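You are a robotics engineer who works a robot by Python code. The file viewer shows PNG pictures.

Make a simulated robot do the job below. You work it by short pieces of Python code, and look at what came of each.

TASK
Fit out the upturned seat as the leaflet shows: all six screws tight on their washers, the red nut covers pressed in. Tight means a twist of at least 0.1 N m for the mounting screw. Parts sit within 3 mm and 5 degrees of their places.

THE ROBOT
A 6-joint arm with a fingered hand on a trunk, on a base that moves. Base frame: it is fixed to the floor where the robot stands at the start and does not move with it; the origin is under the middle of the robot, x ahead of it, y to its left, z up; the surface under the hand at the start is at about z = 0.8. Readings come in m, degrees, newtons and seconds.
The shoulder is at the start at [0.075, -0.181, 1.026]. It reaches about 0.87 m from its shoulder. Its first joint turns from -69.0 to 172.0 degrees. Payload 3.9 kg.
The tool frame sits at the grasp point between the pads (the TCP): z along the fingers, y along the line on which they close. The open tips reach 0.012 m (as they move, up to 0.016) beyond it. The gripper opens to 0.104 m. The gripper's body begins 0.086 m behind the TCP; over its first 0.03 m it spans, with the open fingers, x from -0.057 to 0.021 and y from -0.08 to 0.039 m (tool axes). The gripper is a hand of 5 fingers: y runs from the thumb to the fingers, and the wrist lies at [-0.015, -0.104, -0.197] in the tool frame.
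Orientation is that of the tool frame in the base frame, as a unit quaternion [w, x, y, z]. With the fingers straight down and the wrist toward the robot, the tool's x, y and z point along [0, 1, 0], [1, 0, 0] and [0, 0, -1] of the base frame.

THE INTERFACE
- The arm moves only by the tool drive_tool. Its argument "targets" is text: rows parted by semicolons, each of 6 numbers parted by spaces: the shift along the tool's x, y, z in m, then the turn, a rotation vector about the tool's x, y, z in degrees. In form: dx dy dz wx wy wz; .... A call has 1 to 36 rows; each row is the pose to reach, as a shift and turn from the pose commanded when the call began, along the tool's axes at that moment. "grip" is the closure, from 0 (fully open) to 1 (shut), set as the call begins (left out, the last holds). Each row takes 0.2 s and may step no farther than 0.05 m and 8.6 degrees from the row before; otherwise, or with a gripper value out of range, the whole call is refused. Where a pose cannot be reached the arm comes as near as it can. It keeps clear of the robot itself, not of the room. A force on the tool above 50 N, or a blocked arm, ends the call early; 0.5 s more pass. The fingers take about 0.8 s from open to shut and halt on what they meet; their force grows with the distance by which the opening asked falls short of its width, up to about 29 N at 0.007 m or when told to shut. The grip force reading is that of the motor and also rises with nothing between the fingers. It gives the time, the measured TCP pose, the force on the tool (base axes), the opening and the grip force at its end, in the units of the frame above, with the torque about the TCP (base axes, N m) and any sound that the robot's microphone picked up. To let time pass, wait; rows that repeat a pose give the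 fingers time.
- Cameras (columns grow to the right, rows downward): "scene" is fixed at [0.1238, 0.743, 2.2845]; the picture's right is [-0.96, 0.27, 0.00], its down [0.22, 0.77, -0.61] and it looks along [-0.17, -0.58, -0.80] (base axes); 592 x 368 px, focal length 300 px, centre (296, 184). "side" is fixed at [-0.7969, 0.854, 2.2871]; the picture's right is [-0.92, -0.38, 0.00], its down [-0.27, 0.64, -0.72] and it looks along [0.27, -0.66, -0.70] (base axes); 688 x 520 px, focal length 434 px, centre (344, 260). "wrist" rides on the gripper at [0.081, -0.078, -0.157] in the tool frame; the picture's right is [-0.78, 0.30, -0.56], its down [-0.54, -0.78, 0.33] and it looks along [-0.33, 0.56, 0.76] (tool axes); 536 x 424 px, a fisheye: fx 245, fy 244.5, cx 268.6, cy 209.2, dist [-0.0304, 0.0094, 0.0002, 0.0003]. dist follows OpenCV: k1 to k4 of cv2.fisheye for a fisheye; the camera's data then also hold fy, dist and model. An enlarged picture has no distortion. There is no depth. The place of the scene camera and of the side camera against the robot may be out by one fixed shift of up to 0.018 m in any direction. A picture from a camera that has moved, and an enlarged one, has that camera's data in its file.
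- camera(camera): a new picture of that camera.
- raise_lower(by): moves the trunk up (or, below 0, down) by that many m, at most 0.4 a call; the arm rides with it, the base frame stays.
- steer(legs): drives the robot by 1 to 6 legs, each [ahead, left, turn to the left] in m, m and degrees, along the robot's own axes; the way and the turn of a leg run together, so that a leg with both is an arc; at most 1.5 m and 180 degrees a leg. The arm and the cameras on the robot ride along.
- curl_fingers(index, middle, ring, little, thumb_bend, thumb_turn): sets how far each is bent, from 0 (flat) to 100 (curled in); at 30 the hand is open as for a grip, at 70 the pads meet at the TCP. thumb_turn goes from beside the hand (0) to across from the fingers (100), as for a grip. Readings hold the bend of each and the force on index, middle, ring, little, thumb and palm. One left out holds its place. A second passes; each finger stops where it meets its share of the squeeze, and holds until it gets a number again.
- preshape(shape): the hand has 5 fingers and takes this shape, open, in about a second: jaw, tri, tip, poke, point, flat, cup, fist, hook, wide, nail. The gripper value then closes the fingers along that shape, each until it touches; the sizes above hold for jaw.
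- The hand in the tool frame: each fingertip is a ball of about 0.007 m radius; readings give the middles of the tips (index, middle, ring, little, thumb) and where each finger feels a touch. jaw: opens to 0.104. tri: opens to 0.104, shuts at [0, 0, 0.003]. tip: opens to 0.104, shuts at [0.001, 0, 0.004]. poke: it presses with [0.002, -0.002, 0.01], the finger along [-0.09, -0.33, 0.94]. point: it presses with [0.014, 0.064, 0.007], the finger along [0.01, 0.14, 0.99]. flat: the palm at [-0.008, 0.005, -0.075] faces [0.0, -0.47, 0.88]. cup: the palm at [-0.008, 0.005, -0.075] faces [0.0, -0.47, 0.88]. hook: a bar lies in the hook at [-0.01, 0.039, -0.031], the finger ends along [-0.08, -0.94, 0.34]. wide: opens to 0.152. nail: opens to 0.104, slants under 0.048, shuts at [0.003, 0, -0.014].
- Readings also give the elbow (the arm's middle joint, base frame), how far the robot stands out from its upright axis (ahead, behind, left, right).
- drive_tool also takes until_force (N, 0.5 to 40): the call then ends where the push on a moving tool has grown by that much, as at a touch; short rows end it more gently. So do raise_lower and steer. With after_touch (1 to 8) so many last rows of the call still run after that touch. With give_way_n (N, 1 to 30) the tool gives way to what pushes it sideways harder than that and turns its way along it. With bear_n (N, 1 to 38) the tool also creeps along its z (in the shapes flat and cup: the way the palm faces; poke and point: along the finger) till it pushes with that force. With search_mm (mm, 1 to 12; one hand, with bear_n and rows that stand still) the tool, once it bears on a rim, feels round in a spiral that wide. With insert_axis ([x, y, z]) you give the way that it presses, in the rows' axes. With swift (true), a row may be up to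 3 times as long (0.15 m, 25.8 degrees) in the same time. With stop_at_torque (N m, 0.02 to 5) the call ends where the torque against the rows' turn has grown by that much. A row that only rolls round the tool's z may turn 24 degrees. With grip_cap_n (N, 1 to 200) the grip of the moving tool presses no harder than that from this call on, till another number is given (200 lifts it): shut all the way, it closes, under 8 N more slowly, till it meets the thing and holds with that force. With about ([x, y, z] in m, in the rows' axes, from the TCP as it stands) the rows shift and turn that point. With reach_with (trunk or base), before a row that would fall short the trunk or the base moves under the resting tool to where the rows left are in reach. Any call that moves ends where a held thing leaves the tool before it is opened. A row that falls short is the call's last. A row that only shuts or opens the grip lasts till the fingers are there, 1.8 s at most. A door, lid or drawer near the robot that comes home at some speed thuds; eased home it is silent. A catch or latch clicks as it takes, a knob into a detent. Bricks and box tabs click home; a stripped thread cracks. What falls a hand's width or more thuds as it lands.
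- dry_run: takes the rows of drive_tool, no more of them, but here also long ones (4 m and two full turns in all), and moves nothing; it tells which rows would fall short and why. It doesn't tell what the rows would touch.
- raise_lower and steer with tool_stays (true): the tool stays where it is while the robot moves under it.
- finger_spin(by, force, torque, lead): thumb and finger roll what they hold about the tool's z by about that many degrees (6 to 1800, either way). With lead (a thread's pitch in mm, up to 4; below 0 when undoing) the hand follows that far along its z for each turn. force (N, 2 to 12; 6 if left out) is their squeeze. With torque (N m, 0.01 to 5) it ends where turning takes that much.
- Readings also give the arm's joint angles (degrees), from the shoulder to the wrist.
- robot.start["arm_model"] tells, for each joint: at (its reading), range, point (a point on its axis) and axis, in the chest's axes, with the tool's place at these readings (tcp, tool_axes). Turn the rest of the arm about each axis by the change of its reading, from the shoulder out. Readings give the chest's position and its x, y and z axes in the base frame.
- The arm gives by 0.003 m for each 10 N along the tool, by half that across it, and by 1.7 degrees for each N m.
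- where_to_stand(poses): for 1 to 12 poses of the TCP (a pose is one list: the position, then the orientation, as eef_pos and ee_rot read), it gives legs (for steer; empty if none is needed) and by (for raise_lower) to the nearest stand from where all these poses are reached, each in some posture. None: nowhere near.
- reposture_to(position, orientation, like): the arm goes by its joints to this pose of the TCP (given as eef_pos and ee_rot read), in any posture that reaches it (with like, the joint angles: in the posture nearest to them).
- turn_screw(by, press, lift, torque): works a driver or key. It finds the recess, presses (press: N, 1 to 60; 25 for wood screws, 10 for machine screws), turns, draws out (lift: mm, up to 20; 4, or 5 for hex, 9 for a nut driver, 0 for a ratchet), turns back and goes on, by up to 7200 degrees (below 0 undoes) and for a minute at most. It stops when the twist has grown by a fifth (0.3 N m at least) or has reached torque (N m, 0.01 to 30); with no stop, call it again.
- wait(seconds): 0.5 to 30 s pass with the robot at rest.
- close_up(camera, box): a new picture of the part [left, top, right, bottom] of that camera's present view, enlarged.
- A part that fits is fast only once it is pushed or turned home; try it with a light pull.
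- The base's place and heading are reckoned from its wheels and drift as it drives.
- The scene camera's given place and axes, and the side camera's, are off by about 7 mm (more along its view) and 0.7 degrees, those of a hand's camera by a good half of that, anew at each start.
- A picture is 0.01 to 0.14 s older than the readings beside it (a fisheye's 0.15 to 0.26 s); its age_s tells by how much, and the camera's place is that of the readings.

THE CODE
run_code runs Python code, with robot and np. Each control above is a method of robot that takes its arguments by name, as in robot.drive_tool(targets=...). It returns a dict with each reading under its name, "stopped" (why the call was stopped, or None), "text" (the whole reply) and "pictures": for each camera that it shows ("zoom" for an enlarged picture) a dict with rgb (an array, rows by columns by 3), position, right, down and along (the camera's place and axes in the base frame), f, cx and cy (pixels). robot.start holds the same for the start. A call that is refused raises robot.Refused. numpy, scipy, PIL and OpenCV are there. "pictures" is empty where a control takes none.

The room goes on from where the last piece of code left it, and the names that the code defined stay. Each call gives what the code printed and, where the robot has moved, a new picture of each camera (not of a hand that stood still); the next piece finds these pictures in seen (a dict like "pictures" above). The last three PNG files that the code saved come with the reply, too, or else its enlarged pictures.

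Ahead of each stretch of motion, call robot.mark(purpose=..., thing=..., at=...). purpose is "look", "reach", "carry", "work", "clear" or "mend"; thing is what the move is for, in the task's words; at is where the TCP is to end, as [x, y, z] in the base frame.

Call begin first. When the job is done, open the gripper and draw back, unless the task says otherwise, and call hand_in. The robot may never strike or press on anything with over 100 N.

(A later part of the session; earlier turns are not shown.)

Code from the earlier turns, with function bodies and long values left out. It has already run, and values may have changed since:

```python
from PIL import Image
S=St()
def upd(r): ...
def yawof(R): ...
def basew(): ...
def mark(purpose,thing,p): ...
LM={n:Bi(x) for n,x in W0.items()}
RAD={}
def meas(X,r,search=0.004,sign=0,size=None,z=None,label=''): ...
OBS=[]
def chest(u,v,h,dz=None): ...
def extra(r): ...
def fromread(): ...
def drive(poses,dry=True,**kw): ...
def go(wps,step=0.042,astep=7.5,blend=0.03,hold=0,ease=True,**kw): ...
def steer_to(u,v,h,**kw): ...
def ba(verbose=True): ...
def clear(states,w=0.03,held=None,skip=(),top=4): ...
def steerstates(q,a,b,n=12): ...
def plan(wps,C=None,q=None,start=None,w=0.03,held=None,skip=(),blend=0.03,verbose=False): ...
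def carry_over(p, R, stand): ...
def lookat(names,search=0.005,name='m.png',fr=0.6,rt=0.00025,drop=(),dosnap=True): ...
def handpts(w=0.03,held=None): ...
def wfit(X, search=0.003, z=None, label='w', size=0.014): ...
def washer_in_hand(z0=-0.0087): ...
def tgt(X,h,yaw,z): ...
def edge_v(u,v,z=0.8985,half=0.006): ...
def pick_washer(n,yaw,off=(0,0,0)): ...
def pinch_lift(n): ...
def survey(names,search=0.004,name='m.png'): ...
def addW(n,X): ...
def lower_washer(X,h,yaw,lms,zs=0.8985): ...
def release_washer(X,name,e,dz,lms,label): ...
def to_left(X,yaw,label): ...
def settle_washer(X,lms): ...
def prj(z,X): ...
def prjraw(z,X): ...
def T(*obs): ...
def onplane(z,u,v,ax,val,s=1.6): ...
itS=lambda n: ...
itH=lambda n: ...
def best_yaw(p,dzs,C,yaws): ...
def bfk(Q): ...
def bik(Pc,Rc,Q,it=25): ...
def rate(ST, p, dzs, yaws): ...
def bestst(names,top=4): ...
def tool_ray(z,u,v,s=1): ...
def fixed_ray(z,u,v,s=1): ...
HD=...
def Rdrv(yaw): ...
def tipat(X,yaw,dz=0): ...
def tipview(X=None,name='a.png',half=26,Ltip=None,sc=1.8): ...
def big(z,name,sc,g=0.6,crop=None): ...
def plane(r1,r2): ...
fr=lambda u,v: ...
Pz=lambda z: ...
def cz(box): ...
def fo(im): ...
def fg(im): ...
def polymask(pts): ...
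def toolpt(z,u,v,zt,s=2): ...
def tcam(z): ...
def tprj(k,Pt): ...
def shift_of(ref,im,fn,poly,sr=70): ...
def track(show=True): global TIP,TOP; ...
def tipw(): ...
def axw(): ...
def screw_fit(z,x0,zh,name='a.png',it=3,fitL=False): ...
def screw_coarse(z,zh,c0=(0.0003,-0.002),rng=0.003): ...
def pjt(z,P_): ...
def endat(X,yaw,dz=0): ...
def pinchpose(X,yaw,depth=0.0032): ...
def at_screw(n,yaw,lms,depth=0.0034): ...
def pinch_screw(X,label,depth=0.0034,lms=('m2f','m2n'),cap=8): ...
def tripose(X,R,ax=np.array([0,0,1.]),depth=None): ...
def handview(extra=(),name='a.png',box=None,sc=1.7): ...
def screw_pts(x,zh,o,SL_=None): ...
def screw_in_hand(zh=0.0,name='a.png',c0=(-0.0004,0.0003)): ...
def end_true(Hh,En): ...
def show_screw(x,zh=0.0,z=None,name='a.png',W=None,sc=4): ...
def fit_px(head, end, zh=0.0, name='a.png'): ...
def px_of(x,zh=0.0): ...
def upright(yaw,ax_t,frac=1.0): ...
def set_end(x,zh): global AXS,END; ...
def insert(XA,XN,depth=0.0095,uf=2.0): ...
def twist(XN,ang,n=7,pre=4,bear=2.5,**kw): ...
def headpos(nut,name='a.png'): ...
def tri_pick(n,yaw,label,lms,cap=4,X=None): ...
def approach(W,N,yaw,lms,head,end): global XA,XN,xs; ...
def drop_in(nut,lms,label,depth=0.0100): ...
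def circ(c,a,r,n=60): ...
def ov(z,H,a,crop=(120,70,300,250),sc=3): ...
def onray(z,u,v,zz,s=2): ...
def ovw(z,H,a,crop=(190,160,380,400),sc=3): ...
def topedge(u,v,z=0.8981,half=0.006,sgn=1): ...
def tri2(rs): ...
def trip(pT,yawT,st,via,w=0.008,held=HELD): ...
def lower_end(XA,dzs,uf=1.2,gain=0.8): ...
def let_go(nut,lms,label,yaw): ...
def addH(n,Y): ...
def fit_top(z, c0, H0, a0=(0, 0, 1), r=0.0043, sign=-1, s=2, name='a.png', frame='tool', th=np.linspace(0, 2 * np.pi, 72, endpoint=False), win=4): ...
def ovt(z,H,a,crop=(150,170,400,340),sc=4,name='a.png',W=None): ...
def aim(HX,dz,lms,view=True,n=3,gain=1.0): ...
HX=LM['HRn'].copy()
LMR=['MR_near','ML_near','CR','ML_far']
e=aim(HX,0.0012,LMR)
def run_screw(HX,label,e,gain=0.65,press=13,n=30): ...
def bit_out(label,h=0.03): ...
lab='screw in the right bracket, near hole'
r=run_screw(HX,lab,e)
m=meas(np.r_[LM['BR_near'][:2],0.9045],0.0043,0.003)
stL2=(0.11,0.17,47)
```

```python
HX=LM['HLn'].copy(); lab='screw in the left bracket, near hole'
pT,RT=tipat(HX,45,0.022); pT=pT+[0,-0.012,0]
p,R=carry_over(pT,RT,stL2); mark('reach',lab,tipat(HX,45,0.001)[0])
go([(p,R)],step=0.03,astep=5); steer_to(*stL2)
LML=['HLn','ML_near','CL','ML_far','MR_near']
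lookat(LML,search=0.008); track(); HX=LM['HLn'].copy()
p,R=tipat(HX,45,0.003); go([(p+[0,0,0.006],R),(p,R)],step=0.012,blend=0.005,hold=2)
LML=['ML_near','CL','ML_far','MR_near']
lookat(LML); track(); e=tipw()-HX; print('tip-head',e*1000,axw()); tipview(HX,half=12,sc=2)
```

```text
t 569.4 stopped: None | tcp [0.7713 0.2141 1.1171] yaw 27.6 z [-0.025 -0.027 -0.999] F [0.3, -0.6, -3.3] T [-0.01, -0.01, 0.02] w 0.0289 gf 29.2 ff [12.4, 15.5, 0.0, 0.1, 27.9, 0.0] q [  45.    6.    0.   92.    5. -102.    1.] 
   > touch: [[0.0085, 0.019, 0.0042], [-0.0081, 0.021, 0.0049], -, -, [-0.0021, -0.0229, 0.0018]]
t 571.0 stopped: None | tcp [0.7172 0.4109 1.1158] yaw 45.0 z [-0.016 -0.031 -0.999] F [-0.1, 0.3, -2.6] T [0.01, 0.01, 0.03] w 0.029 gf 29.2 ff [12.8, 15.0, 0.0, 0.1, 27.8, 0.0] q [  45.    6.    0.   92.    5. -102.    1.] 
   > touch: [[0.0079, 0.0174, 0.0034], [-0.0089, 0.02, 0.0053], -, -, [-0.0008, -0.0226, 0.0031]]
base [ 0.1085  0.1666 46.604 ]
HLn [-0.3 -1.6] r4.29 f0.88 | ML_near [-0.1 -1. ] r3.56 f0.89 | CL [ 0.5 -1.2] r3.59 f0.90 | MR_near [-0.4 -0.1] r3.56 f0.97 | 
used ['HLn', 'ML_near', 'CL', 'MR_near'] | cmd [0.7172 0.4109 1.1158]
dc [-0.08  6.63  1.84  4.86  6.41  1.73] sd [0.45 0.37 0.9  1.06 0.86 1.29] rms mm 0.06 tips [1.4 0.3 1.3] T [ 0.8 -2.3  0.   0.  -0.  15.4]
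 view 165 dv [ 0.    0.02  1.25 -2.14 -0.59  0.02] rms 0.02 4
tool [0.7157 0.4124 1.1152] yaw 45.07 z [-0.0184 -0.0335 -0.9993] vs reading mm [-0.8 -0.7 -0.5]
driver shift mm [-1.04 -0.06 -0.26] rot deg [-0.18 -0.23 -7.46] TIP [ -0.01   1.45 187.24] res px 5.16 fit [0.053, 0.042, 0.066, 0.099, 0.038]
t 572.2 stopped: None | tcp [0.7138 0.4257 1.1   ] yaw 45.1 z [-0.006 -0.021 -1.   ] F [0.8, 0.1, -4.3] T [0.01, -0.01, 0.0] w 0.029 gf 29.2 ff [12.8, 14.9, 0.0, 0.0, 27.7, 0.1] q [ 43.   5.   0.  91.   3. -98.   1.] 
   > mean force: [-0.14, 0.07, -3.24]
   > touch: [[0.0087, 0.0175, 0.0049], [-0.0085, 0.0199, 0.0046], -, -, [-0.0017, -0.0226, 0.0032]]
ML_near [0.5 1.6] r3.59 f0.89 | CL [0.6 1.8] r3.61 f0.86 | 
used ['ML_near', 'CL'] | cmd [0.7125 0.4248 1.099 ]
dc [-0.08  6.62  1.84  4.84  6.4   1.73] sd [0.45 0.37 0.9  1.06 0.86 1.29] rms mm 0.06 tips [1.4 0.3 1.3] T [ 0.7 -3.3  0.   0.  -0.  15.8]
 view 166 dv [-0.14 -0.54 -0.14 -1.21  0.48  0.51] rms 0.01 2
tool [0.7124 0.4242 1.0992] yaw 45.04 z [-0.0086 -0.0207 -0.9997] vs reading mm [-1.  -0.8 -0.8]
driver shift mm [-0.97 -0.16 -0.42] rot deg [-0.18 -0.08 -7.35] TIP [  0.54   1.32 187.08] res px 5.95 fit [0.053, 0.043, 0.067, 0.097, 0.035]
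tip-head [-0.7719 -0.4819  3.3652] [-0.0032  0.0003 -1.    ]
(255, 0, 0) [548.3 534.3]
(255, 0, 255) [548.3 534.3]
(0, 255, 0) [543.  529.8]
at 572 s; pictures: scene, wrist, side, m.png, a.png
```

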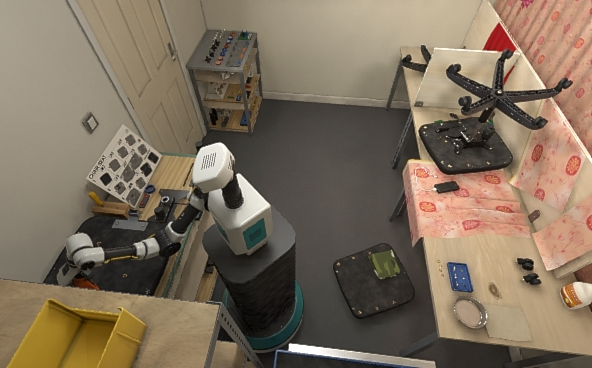

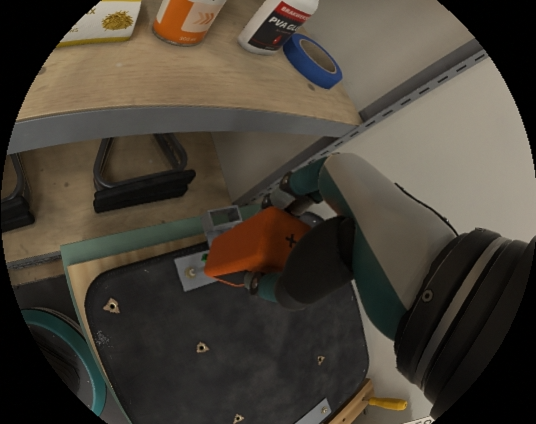

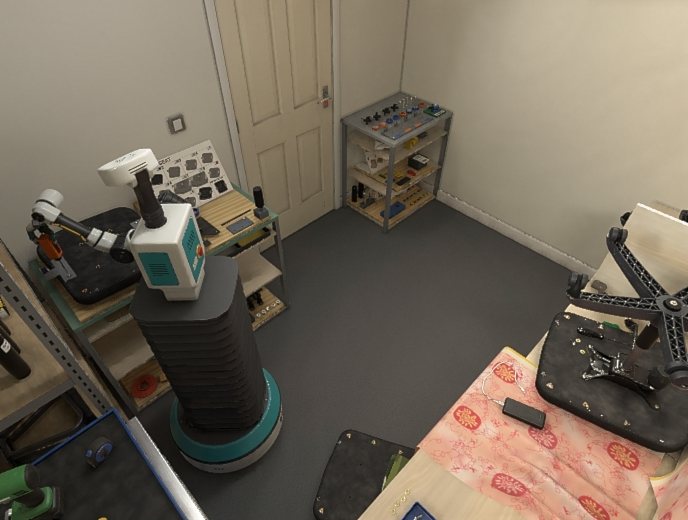

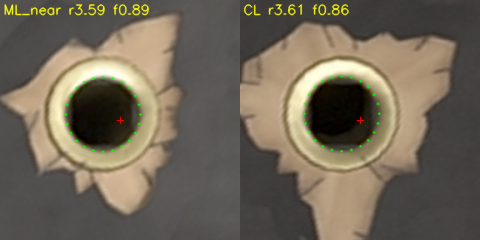

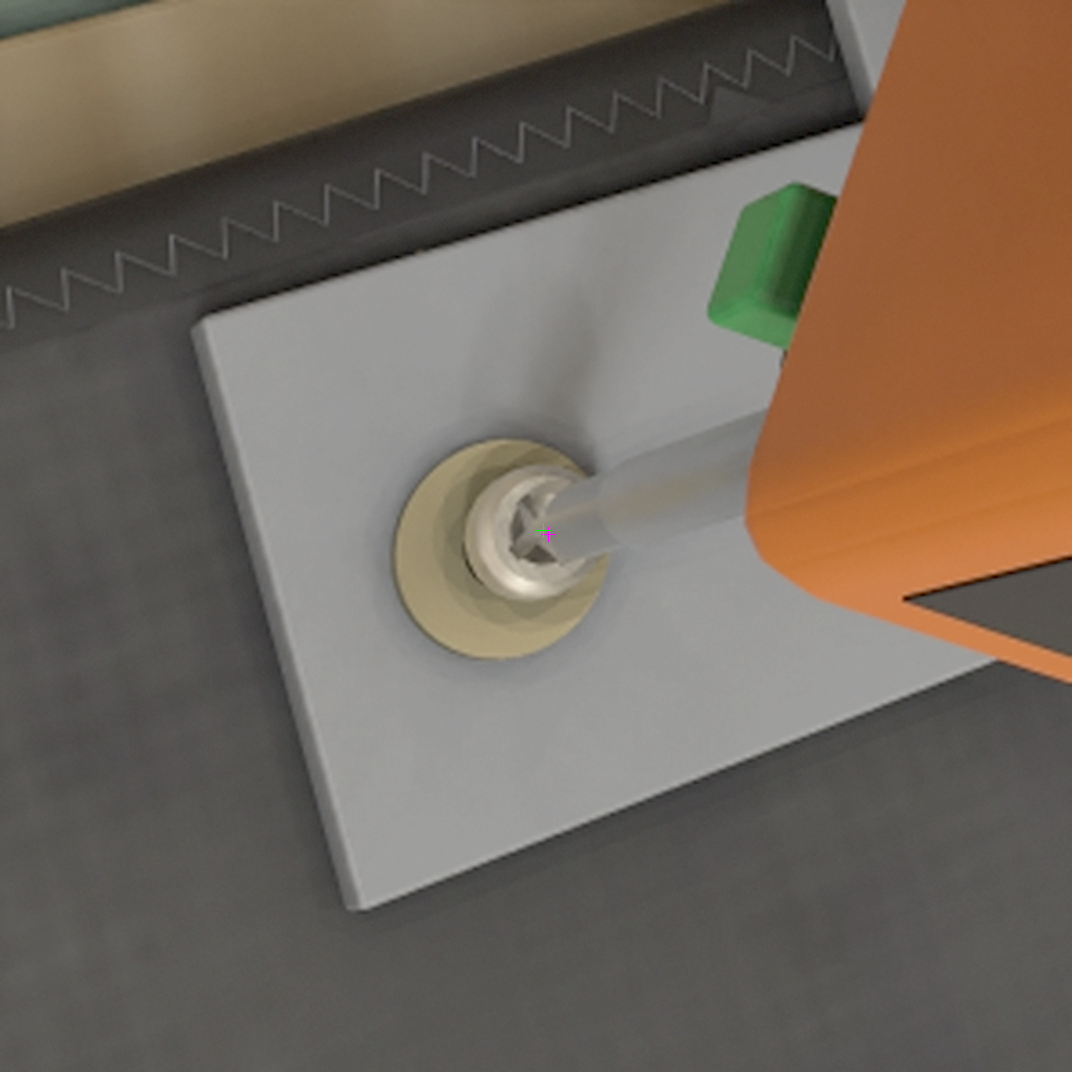

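```python
def run_screw(HX,label,e,gain=0.7,press=13,n=36):
    mark('work',label,S.pw+[0,0,-0.010])
    p0=S.pw-np.r_[e[:2]*gain,max(e[2]-0.001,0)]; R0=S.Rw.copy()
    drive([(p0,R0)]*2,dry=False); z0=S.p[2]
    t=';'.join('0 0 0 0 0 %.2f'%(0.06*(i+1)) for i in range(n))
    r=upd(robot.drive_tool(targets=t,bear_n=press,stop_at_torque=0.18)); fromread()
    print(r['clock'],r['stopped'],r['force'],r['wrist_torque'],'sank mm %.1f'%((z0-r['eef_pos'][2])*1000)); extra(r)
    return r
def finish(nut,name,lab,lms,r):
    if r['stopped'] and 'torque' in r['stopped']:
        bit_out(lab); RAD.pop(name,None); lookat(lms); track(); tipview(HX,half=14,sc=2)
        m=meas(np.r_[LM[nut][:2],0.9045],0.0043,0.003); print('head-nut',(m['Y']-LM[nut])*1000,m['r'],m['fr']); Image.fromarray(m['im']).save('b.png')
    else:
        drive([(S.pw+[0,0,0.003],S.Rw)],dry=False); lookat(lms); track(); print((tipw()-HX)*1000); tipview(HX,half=12,sc=2)
r=run_screw(HX,lab,e); finish('BL_near','HLn',lab,LML,r)
```

```text
t 572.8 stopped: None | tcp [0.7121 0.4251 1.0975] yaw 45.1 z [-0.01  -0.022 -1.   ] F [-0.1, 0.1, -4.1] T [0.01, 0.04, 0.0] w 0.029 gf 28.5 ff [12.7, 14.8, 0.1, 0.0, 27.7, 0.0] q [ 43.   5.   0.  91.   3. -98.   1.] 
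   > touch: [[0.008, 0.018, 0.0046], [-0.0094, 0.0199, 0.0055], -, -, [-0.0025, -0.023, 0.0034]]
578.2 stopped in row 25: the torque grew by the amount asked; the commanded pose is now the measured one [-0.7, -0.6, 0.3] [-0.06, 0.13, 0.04] sank mm 9.3
   > touch: [[0.0075, 0.0185, 0.0038], [-0.0075, 0.0203, 0.0037], -, -, [-0.0001, -0.0229, 0.0027]]
   > stopped in row 25: the torque grew by the amount asked; the commanded pose is now the measured one
t 579.8 stopped: None | tcp [0.7154 0.4245 1.1173] yaw 43.9 z [ 0.002 -0.013 -1.   ] F [-0.2, -0.2, -3.2] T [0.01, 0.03, 0.01] w 0.0293 gf 28.9 ff [14.8, 13.9, 0.0, 0.1, 28.6, 0.0] q [  45.    4.    0.   91.    2. -100.    2.] 
   > touch: [[0.0083, 0.0176, 0.004], [-0.0072, 0.0202, 0.0043], -, -, [-0.0005, -0.023, 0.0034]]
ML_near [ 0.1 -0.6] r3.59 f0.88 | CL [-0.3  0.1] r3.61 f0.85 | MR_near [-0.1 -1.3] r3.61 f0.94 | 
used ['ML_near', 'CL', 'MR_near'] | cmd [0.715  0.4251 1.1182]
dc [-0.08  6.61  1.86  4.83  6.37  1.79] sd [0.45 0.37 0.9  1.06 0.86 1.28] rms mm 0.06 tips [1.4 0.3 1.3] T [ 1.  -3.6  0.  -0.  -0.  16.3]
 view 167 dv [ 0.17 -0.21 -1.51  0.69  0.36  0.93] rms 0.02 3
tool [0.7155 0.4239 1.1163] yaw 43.85 z [-0.0007 -0.011  -0.9999] vs reading mm [-0.1 -0.7 -1. ]
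driver shift mm [ 0.34 -0.53 -0.98] rot deg [-0.28 -0.44 -6.16] TIP [  0.66   1.37 186.52] res px 4.08 fit [0.042, 0.034, 0.058, 0.084, 0.03]
(255, 0, 0) [552.8 529.3]
(255, 0, 255) [552.8 529.3]
(0, 255, 0) [437.5 585.7]
head-nut [-0.3896 -0.0121 10.8662] 0.00431334117581573 0.8472222222222222
at 580 s; pictures: scene, wrist, side, m.png, a.png, b.png
```

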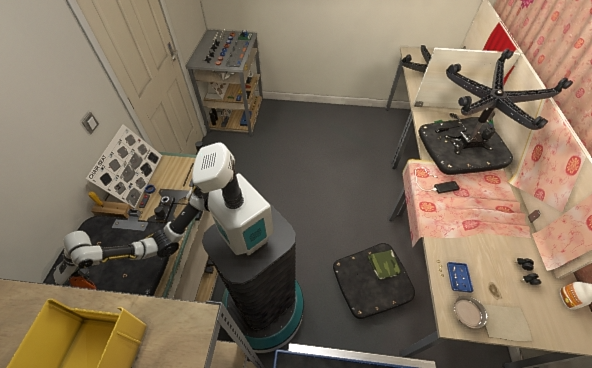

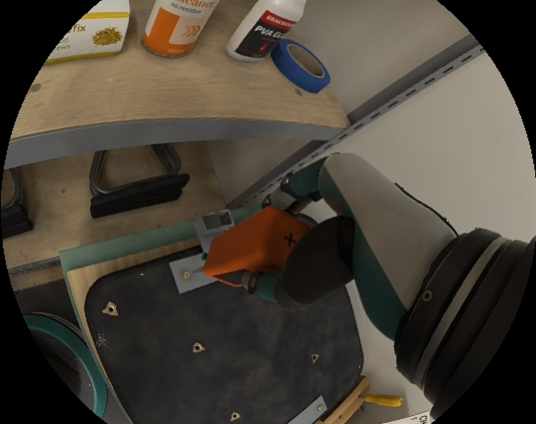

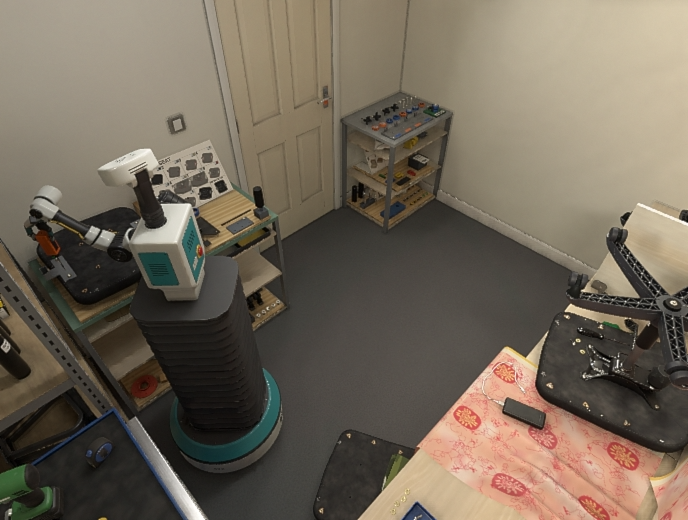

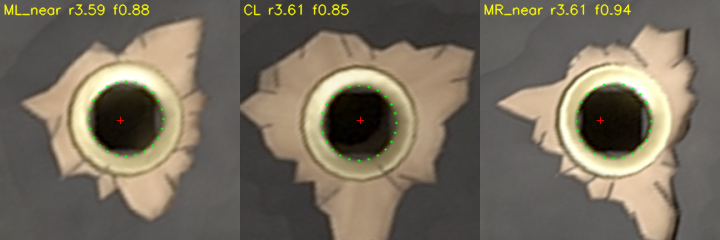

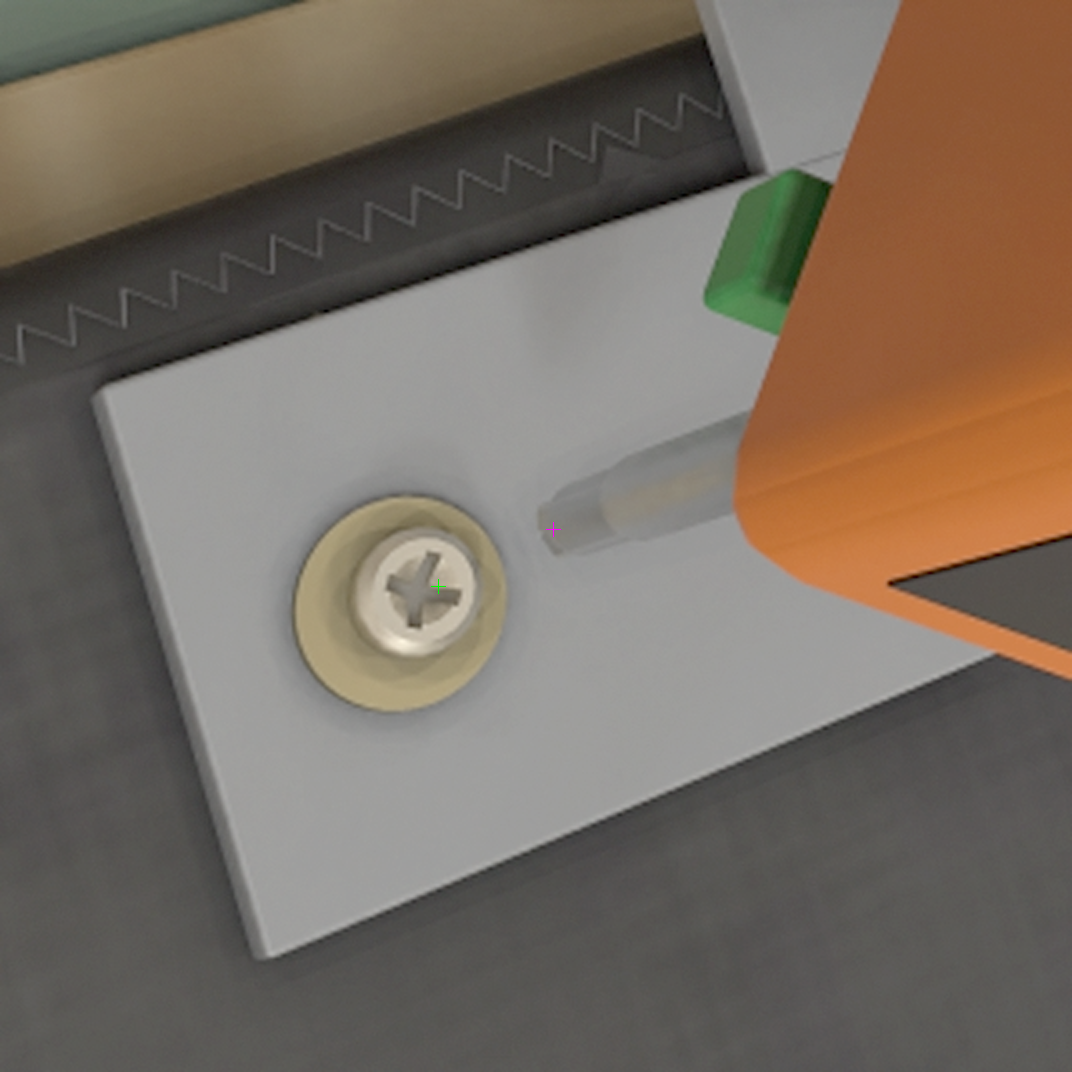

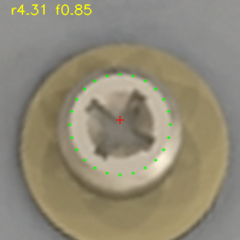

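```python
addH('HLn2',np.r_[LM['BL_near'][:2],0.9045])
HX=LM['HLf'].copy(); lab='screw in the left bracket, far hole'; print(HX-LM['BL_far'])
p,R=tipat(HX,38,0.004); mark('reach',lab,p)
wps=[(p+[-0.012,0,0.014],R),(p,R)]; print(plan(wps,w=0.015,held=HD))
go(wps,step=0.028,blend=0.012,hold=2)
LML=['HLn2','ML_near','ML_far','MR_far']
lookat(LML); track(); e=tipw()-HX; print('tip-head',e*1000,axw()); tipview(HX,half=12,sc=2)
```

```text
[-0.0001 -0.0008  0.0157]
n 6 margin 18 err 0.0001 elbow_z 1.13 maxdq 11 det -38..-29 q [ 65.  13.   0.  46.   6. -75.  -1.]
    seat 0.014(held@5), tubeL 0.047(held@1), shelf1 0.083(hand7@0), table 0.093(held@5)
t 582.3 stopped: None | tcp [0.8538 0.4249 1.1008] yaw 38.1 z [-0.013 -0.017 -1.   ] F [-0.5, 0.1, -3.1] T [0.02, -0.01, -0.01] w 0.0288 gf 29.0 ff [13.2, 14.7, 0.0, 0.0, 27.7, 0.1] q [ 64.  12.   0.  49.   6. -77.  -0.] 
   > mean force: [0.29, 0.03, -3.1]
   > touch: [[0.0062, 0.018, 0.0041], [-0.0081, 0.0209, 0.0041], -, -, [-0.0028, -0.0235, 0.0018]]
HLn2 [-0.3  0.4] r4.34 f1.00 | ML_near [0.2 0.7] r3.58 f0.79 | ML_far [-0.3  0.9] r3.56 f0.96 | MR_far [0.1 1.2] r3.53 f0.92 | 
used ['HLn2', 'ML_near', 'ML_far', 'MR_far'] | cmd [0.8551 0.4239 1.0998]
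dc [-0.07  6.62  1.84  4.85  6.34  1.73] sd [0.45 0.37 0.9  1.05 0.86 1.28] rms mm 0.06 tips [1.4 0.3 1.3] T [ 0.9 -3.5  0.   0.  -0.  15.8]
 view 168 dv [ 0.16 -0.23  0.67 -0.11  0.48 -1.04] rms 0.05 4
tool [0.8545 0.424  1.1002] yaw 37.90 z [-0.0117 -0.0167 -0.9998] vs reading mm [ 0.6 -0.6 -0.6]
driver shift mm [-1.88  0.45  0.17] rot deg [ 0.54 -0.25 -9.9 ] TIP [ -1.07  -0.42 187.68] res px 7.0 fit [0.059, 0.057, 0.081, 0.118, 0.045]
tip-head [-0.5815 -2.4838  3.2338] [-0.0117 -0.0069 -0.9999]
(255, 0, 0) [554.6 545.3]
(255, 0, 255) [554.6 545.3]
(0, 255, 0) [537.  518.4]
at 582 s; pictures: scene, wrist, side, m.png, a.png
```

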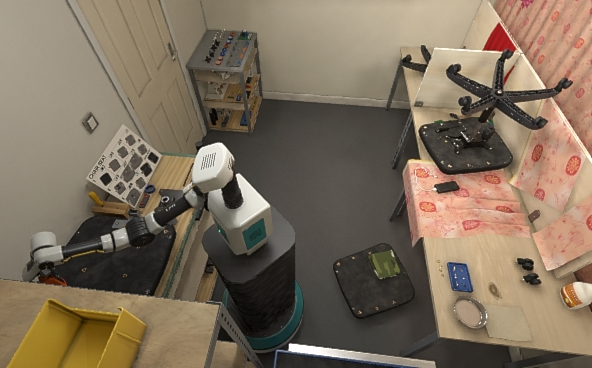

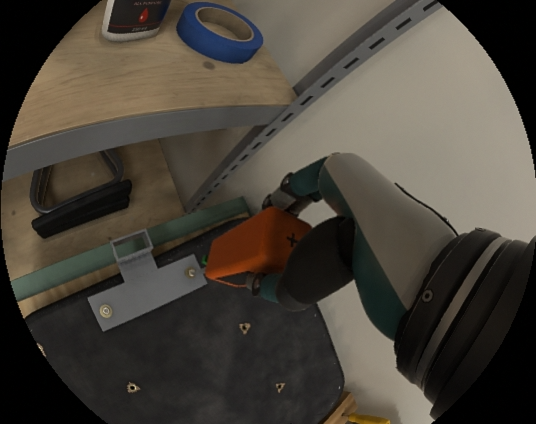

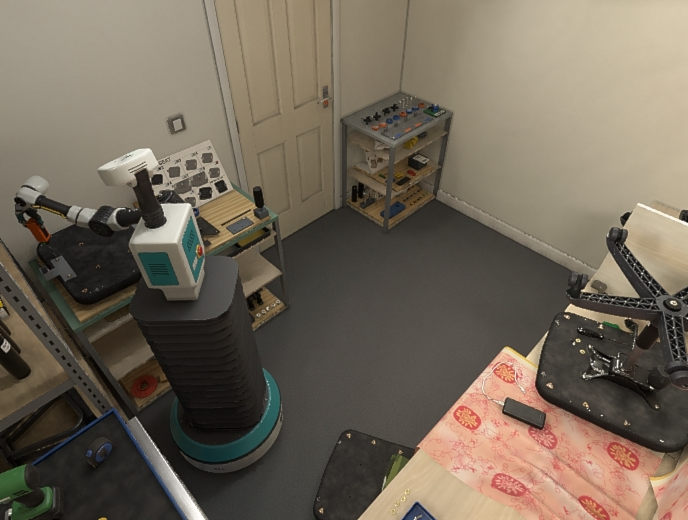

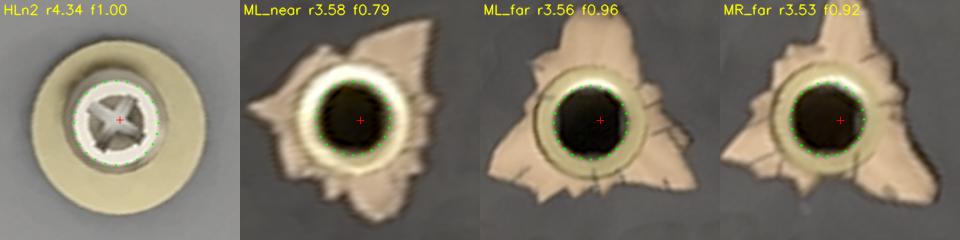

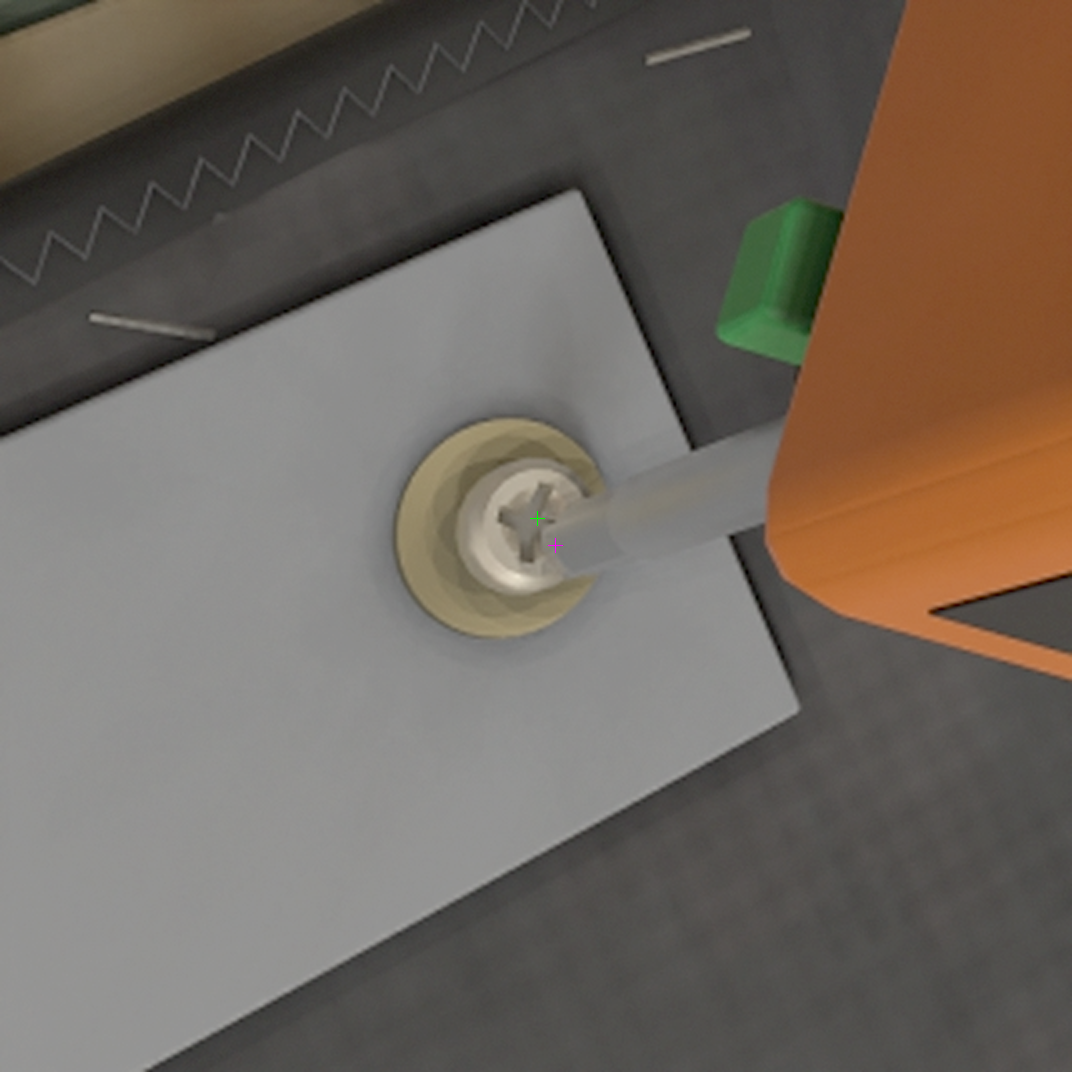

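```python
e=aim(HX,0.0015,LML,gain=0.9)
if np.linalg.norm(e[:2])<0.0013:
    r=run_screw(HX,lab,e); finish('BL_far','HLf',lab,LML,r)
```

```text
t 583.0 stopped: None | tcp [0.8536 0.4275 1.0994] yaw 38.1 z [-0.013 -0.019 -1.   ] F [0.6, -0.9, -3.7] T [0.05, 0.03, 0.0] w 0.0288 gf 29.1 ff [13.4, 14.2, 0.1, 0.1, 27.6, 0.1] q [ 64.  12.   0.  48.   5. -76.  -0.] 
   > mean force: [0.24, -0.2, -3.17]
   > touch: [[0.0074, 0.0175, 0.0043], [-0.008, 0.0201, 0.0052], -, -, [-0.0029, -0.0239, 0.0017]]
HLn2 [1.  1.1] r4.33 f1.00 | ML_near [1.  1.4] r3.61 f0.75 | ML_far [0.5 1.4] r3.55 f1.00 | MR_far [0.5 1.7] r3.52 f0.92 | 
used ['HLn2', 'ML_near', 'ML_far', 'MR_far'] | cmd [0.855  0.4262 1.0985]
dc [-0.07  6.62  1.83  4.86  6.32  1.68] sd [0.45 0.37 0.9  1.05 0.85 1.27] rms mm 0.06 tips [1.4 0.3 1.3] T [ 0.7 -3.7  0.   0.  -0.  15.7]
 view 169 dv [-0.48 -0.59  0.76 -0.74  0.69  0.19] rms 0.03 4
tool [0.8535 0.4259 1.0987] yaw 37.91 z [-0.0122 -0.0172 -0.9998] vs reading mm [ 0.1 -1.3 -0.8]
driver shift mm [-1.54  0.34  0.11] rot deg [ 0.54 -0.22 -9.06] TIP [ -0.64  -0.53 187.62] res px 7.25 fit [0.057, 0.051, 0.078, 0.112, 0.041]
tip-head [-1.95 -0.35  1.76] [-0.012 -0.007 -1.   ]
(255, 0, 0) [546.3 546.2]
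(255, 0, 255) [546.3 546.2]
(0, 255, 0) [559.7 533.6]
at 583 s; pictures: scene, wrist, side, m.png, a.png
```

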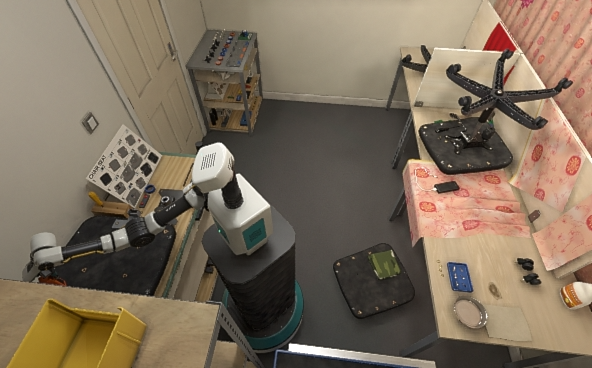

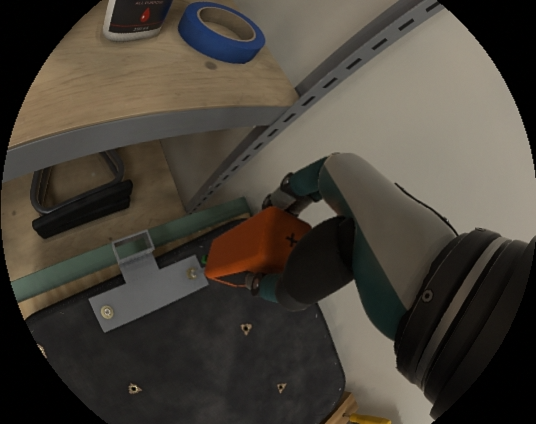

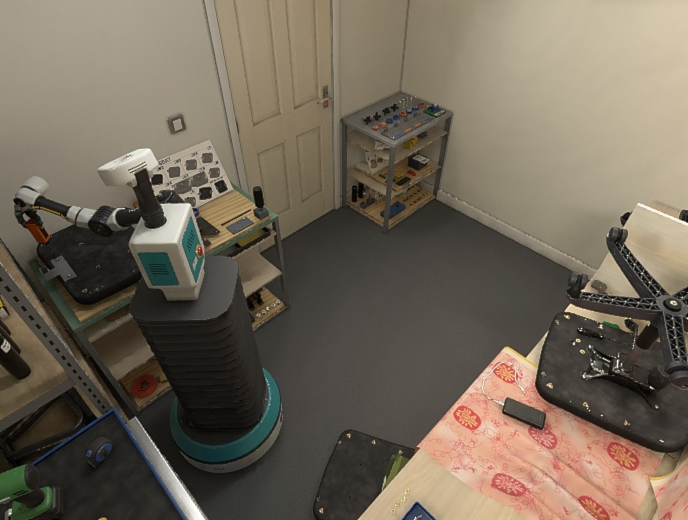

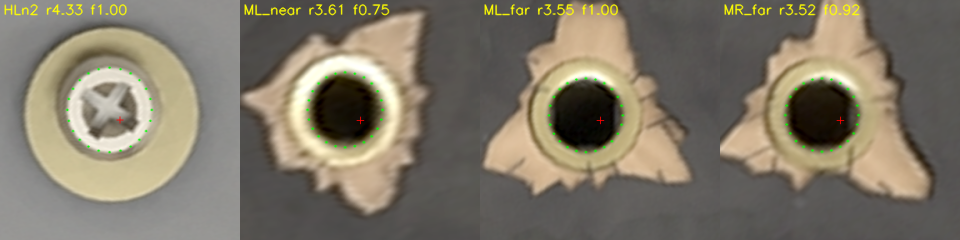

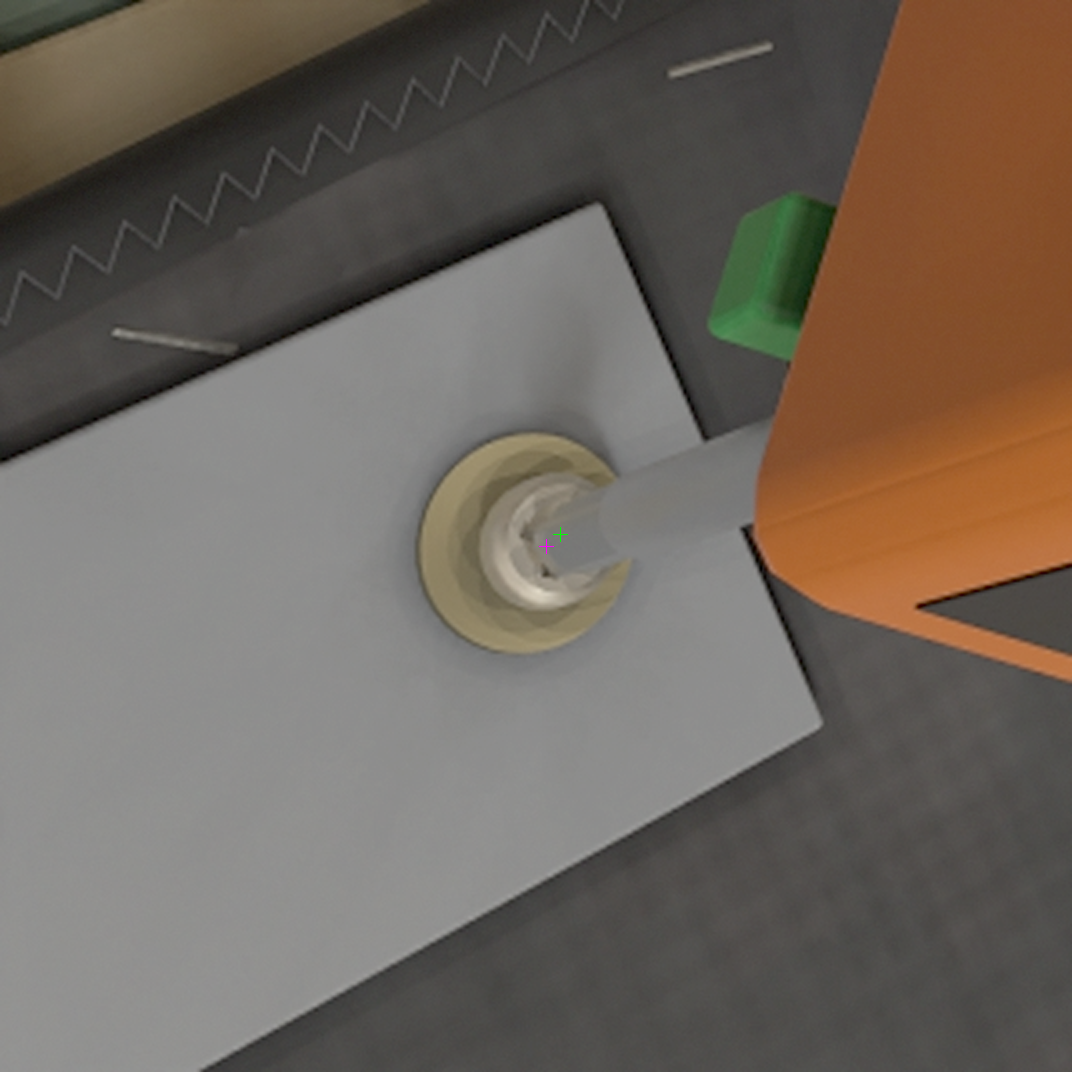

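```python
r=run_screw(HX,lab,e,gain=0.85); finish('BL_far','HLf',lab,LML,r)
```

```text
t 583.6 stopped: None | tcp [0.8545 0.4274 1.0985] yaw 38.1 z [-0.013 -0.019 -1.   ] F [0.3, -0.7, -2.3] T [0.0, 0.0, -0.01] w 0.0288 gf 28.7 ff [14.4, 13.4, 0.1, 0.0, 27.7, 0.0] q [ 64.  12.   0.  47.   5. -76.  -0.] 
   > touch: [[0.0067, 0.0175, 0.0043], [-0.0085, 0.0204, 0.0057], -, -, [-0.0014, -0.0238, 0.0026]]
591.0 None [0.1, 0.3, 10.2] [-0.02, 0.0, -0.02] sank mm 8.6
   > touch: [[0.0061, 0.0179, 0.0045], [-0.0078, 0.02, 0.0043], -, -, [-0.0021, -0.0232, 0.0028]]
t 592.0 stopped: None | tcp [0.8567 0.4274 1.0911] yaw 35.9 z [-0.011 -0.009 -1.   ] F [-0.7, -0.1, 8.2] T [0.0, 0.01, 0.02] w 0.0295 gf 29.1 ff [14.5, 14.9, 0.0, 0.0, 29.4, 0.0] q [ 64.  12.   0.  46.   4. -74.   2.] 
   > touch: [[0.0071, 0.018, 0.004], [-0.0085, 0.0194, 0.0052], -, -, [-0.0015, -0.0233, 0.0023]]
HLn2 [-0.  -1.7] r4.30 f1.00 | ML_near [-0.2 -2.5] r3.65 f0.79 | ML_far [ 1.7 -0.7] r3.58 f1.00 | MR_far [1.2 0.3] r3.51 f0.82 | 
used ['HLn2', 'ML_near', 'ML_far', 'MR_far'] | cmd [0.8547 0.4272 1.0929]
dc [-0.11  6.6   1.91  4.73  6.56  1.83] sd [0.45 0.37 0.9  1.05 0.85 1.27] rms mm 0.07 tips [1.4 0.3 1.3] T [ 0.6 -3.  -0.  -0.1  0.  15.7]
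 view 170 dv [ -1.1    4.89  -4.19 -13.38  -3.29  -2.36] rms 0.24 4
tool [0.8555 0.4287 1.0882] yaw 35.70 z [-0.0061 -0.0203 -0.9998] vs reading mm [-1.1  0.6 -2.7]
driver shift mm [-1.61  0.07 -1.14] rot deg [ 0.23  0.32 -8.58] TIP [  1.13   0.08 186.35] res px 5.32 fit [0.054, 0.046, 0.077, 0.11, 0.038]
[ 0.6315  3.6681 -7.411 ]
(255, 0, 0) [557.4 565.8]
(255, 0, 255) [557.4 565.8]
(0, 255, 0) [600.  602.1]
at 598 s; pictures: scene, wrist, side, m.png, a.png
```

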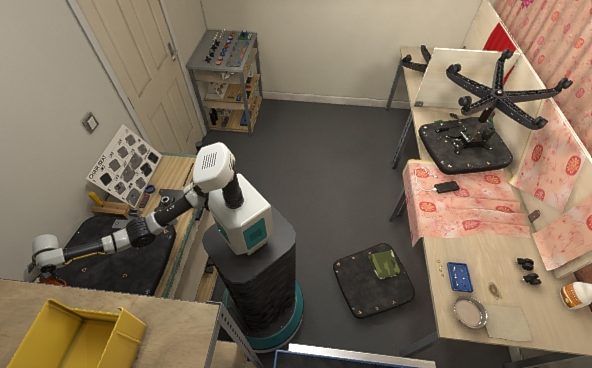

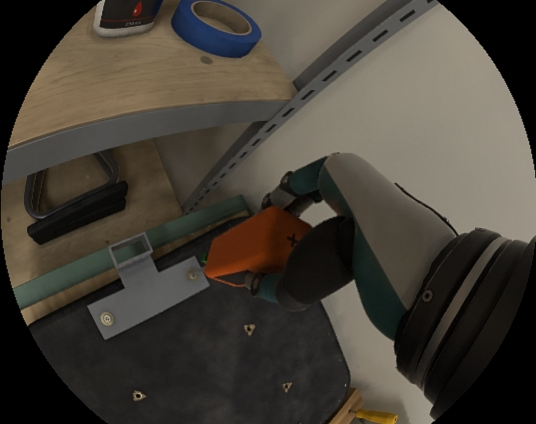

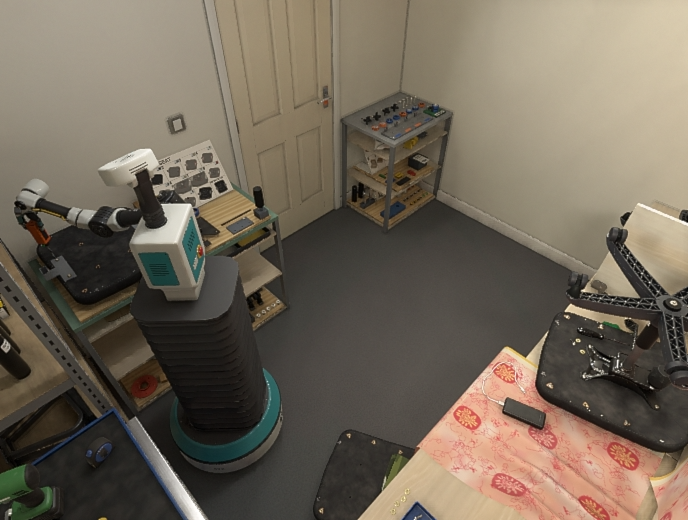

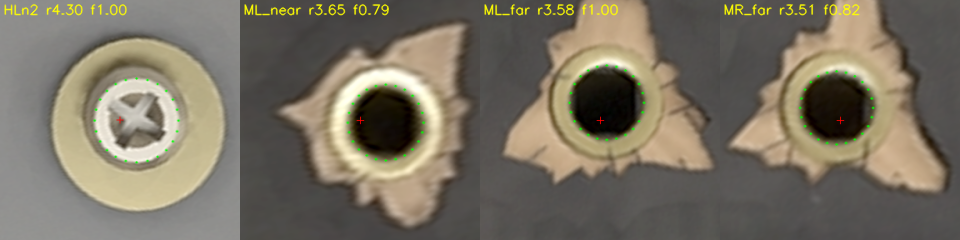

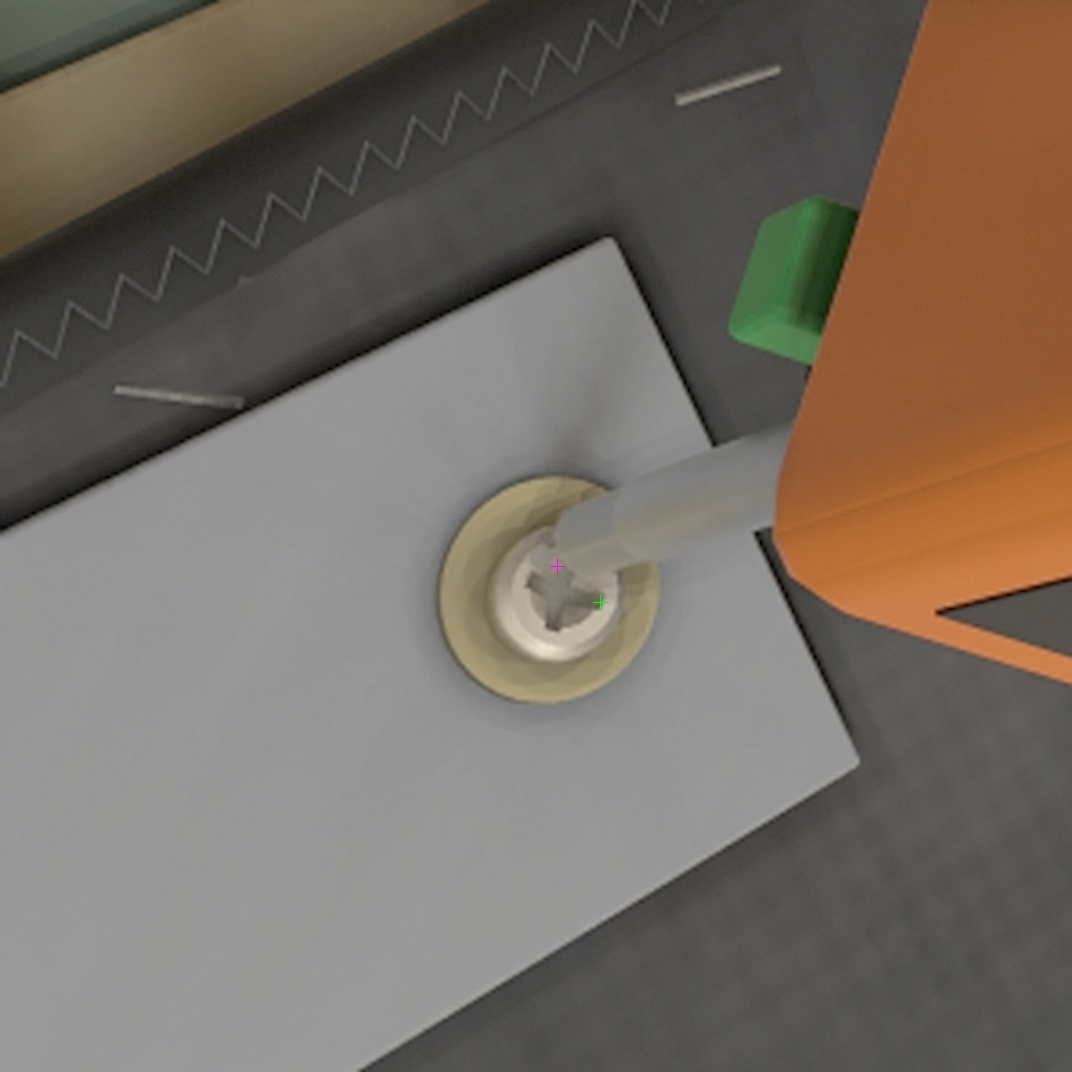

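```python
OBS[:]=[o for o in OBS if o[1]!=170]; ba(False); fromread()
mark('mend',lab,S.pw+[0,0,0.009])
p0,R0=S.pw.copy(),S.Rw.copy()
drive([(p0+[0,0,z_],R0) for z_ in(0.004,0.008,0.010,0.010,0.010)],dry=False)
RAD.pop('HLf',None); lookat(LML); track()
HX=np.r_[LM['BL_far'][:2],0.9047]; e=tipw()-HX; print(e*1000,axw()); tipview(HX,half=12,sc=2)
m=meas(HX,0.0043,0.003); print('head-nut',(m['Y']-LM['BL_far'])*1000,m['r'],m['fr']); Image.fromarray(m['im']).save('b.png')
```

```text
dc [-0.07  6.62  1.83  4.86  6.32  1.68] sd [0.45 0.37 0.9  1.05 0.85 1.27] rms mm 0.06 tips [1.4 0.3 1.3] T [ 0.7 -3.7  0.   0.  -0.  15.7]
 view 169 dv [-0.48 -0.59  0.76 -0.74  0.69  0.19] rms 0.03 4
t 599.6 stopped: None | tcp [0.8553 0.4267 1.0937] yaw 35.8 z [-0.01 -0.02 -1.  ] F [0.6, -0.4, -4.2] T [-0.01, -0.02, -0.01] w 0.0302 gf 29.9 ff [13.1, 14.9, 0.0, 0.1, 28.1, 0.1] q [ 64.  12.   0.  47.   4. -75.   2.] 
   > mean force: [0.27, 0.11, -3.09]
   > touch: [[0.0077, 0.0176, 0.0036], [-0.0099, 0.02, 0.0048], -, -, [-0.0019, -0.0233, 0.0023]]
HLn2 [ 0.7 -0.2] r4.29 f1.00 | ML_near [ 0.7 -0.6] r3.63 f0.72 | ML_far [ 1.2 -0.6] r3.56 f1.00 | MR_far [ 1.3 -0.7] r3.56 f0.94 | 
used ['HLn2', 'ML_near', 'ML_far', 'MR_far'] | cmd [0.8567 0.4274 1.1011]
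dc [-0.07  6.61  1.84  4.84  6.34  1.71] sd [0.45 0.37 0.9  1.05 0.85 1.27] rms mm 0.06 tips [1.4 0.3 1.3] T [ 0.6 -3.5  0.  -0.  -0.  15.7]
 view 171 dv [-0.3   0.36 -0.74 -0.56  0.96 -0.56] rms 0.04 4
tool [0.8556 0.4265 1.0922] yaw 35.83 z [-0.0134 -0.0174 -0.9998] vs reading mm [ 0.3 -0.3 -1.4]
driver shift mm [-0.57 -0.3  -1.19] rot deg [ 0.18  0.33 -6.55] TIP [  2.18  -0.04 186.3 ] res px 4.7 fit [0.047, 0.036, 0.069, 0.089, 0.029]
[-1.3987  1.9923  1.1986] [-0.0137  0.0039 -0.9999]
(255, 0, 0) [544.3 538.8]
(255, 0, 255) [544.3 538.8]
(0, 255, 0) [565.7 553.7]
head-nut [-1.0504 -1.676  11.0412] 0.004371396237463887 0.3333333333333333
at 600 s; pictures: scene, wrist, side, m.png, a.png, b.png
```

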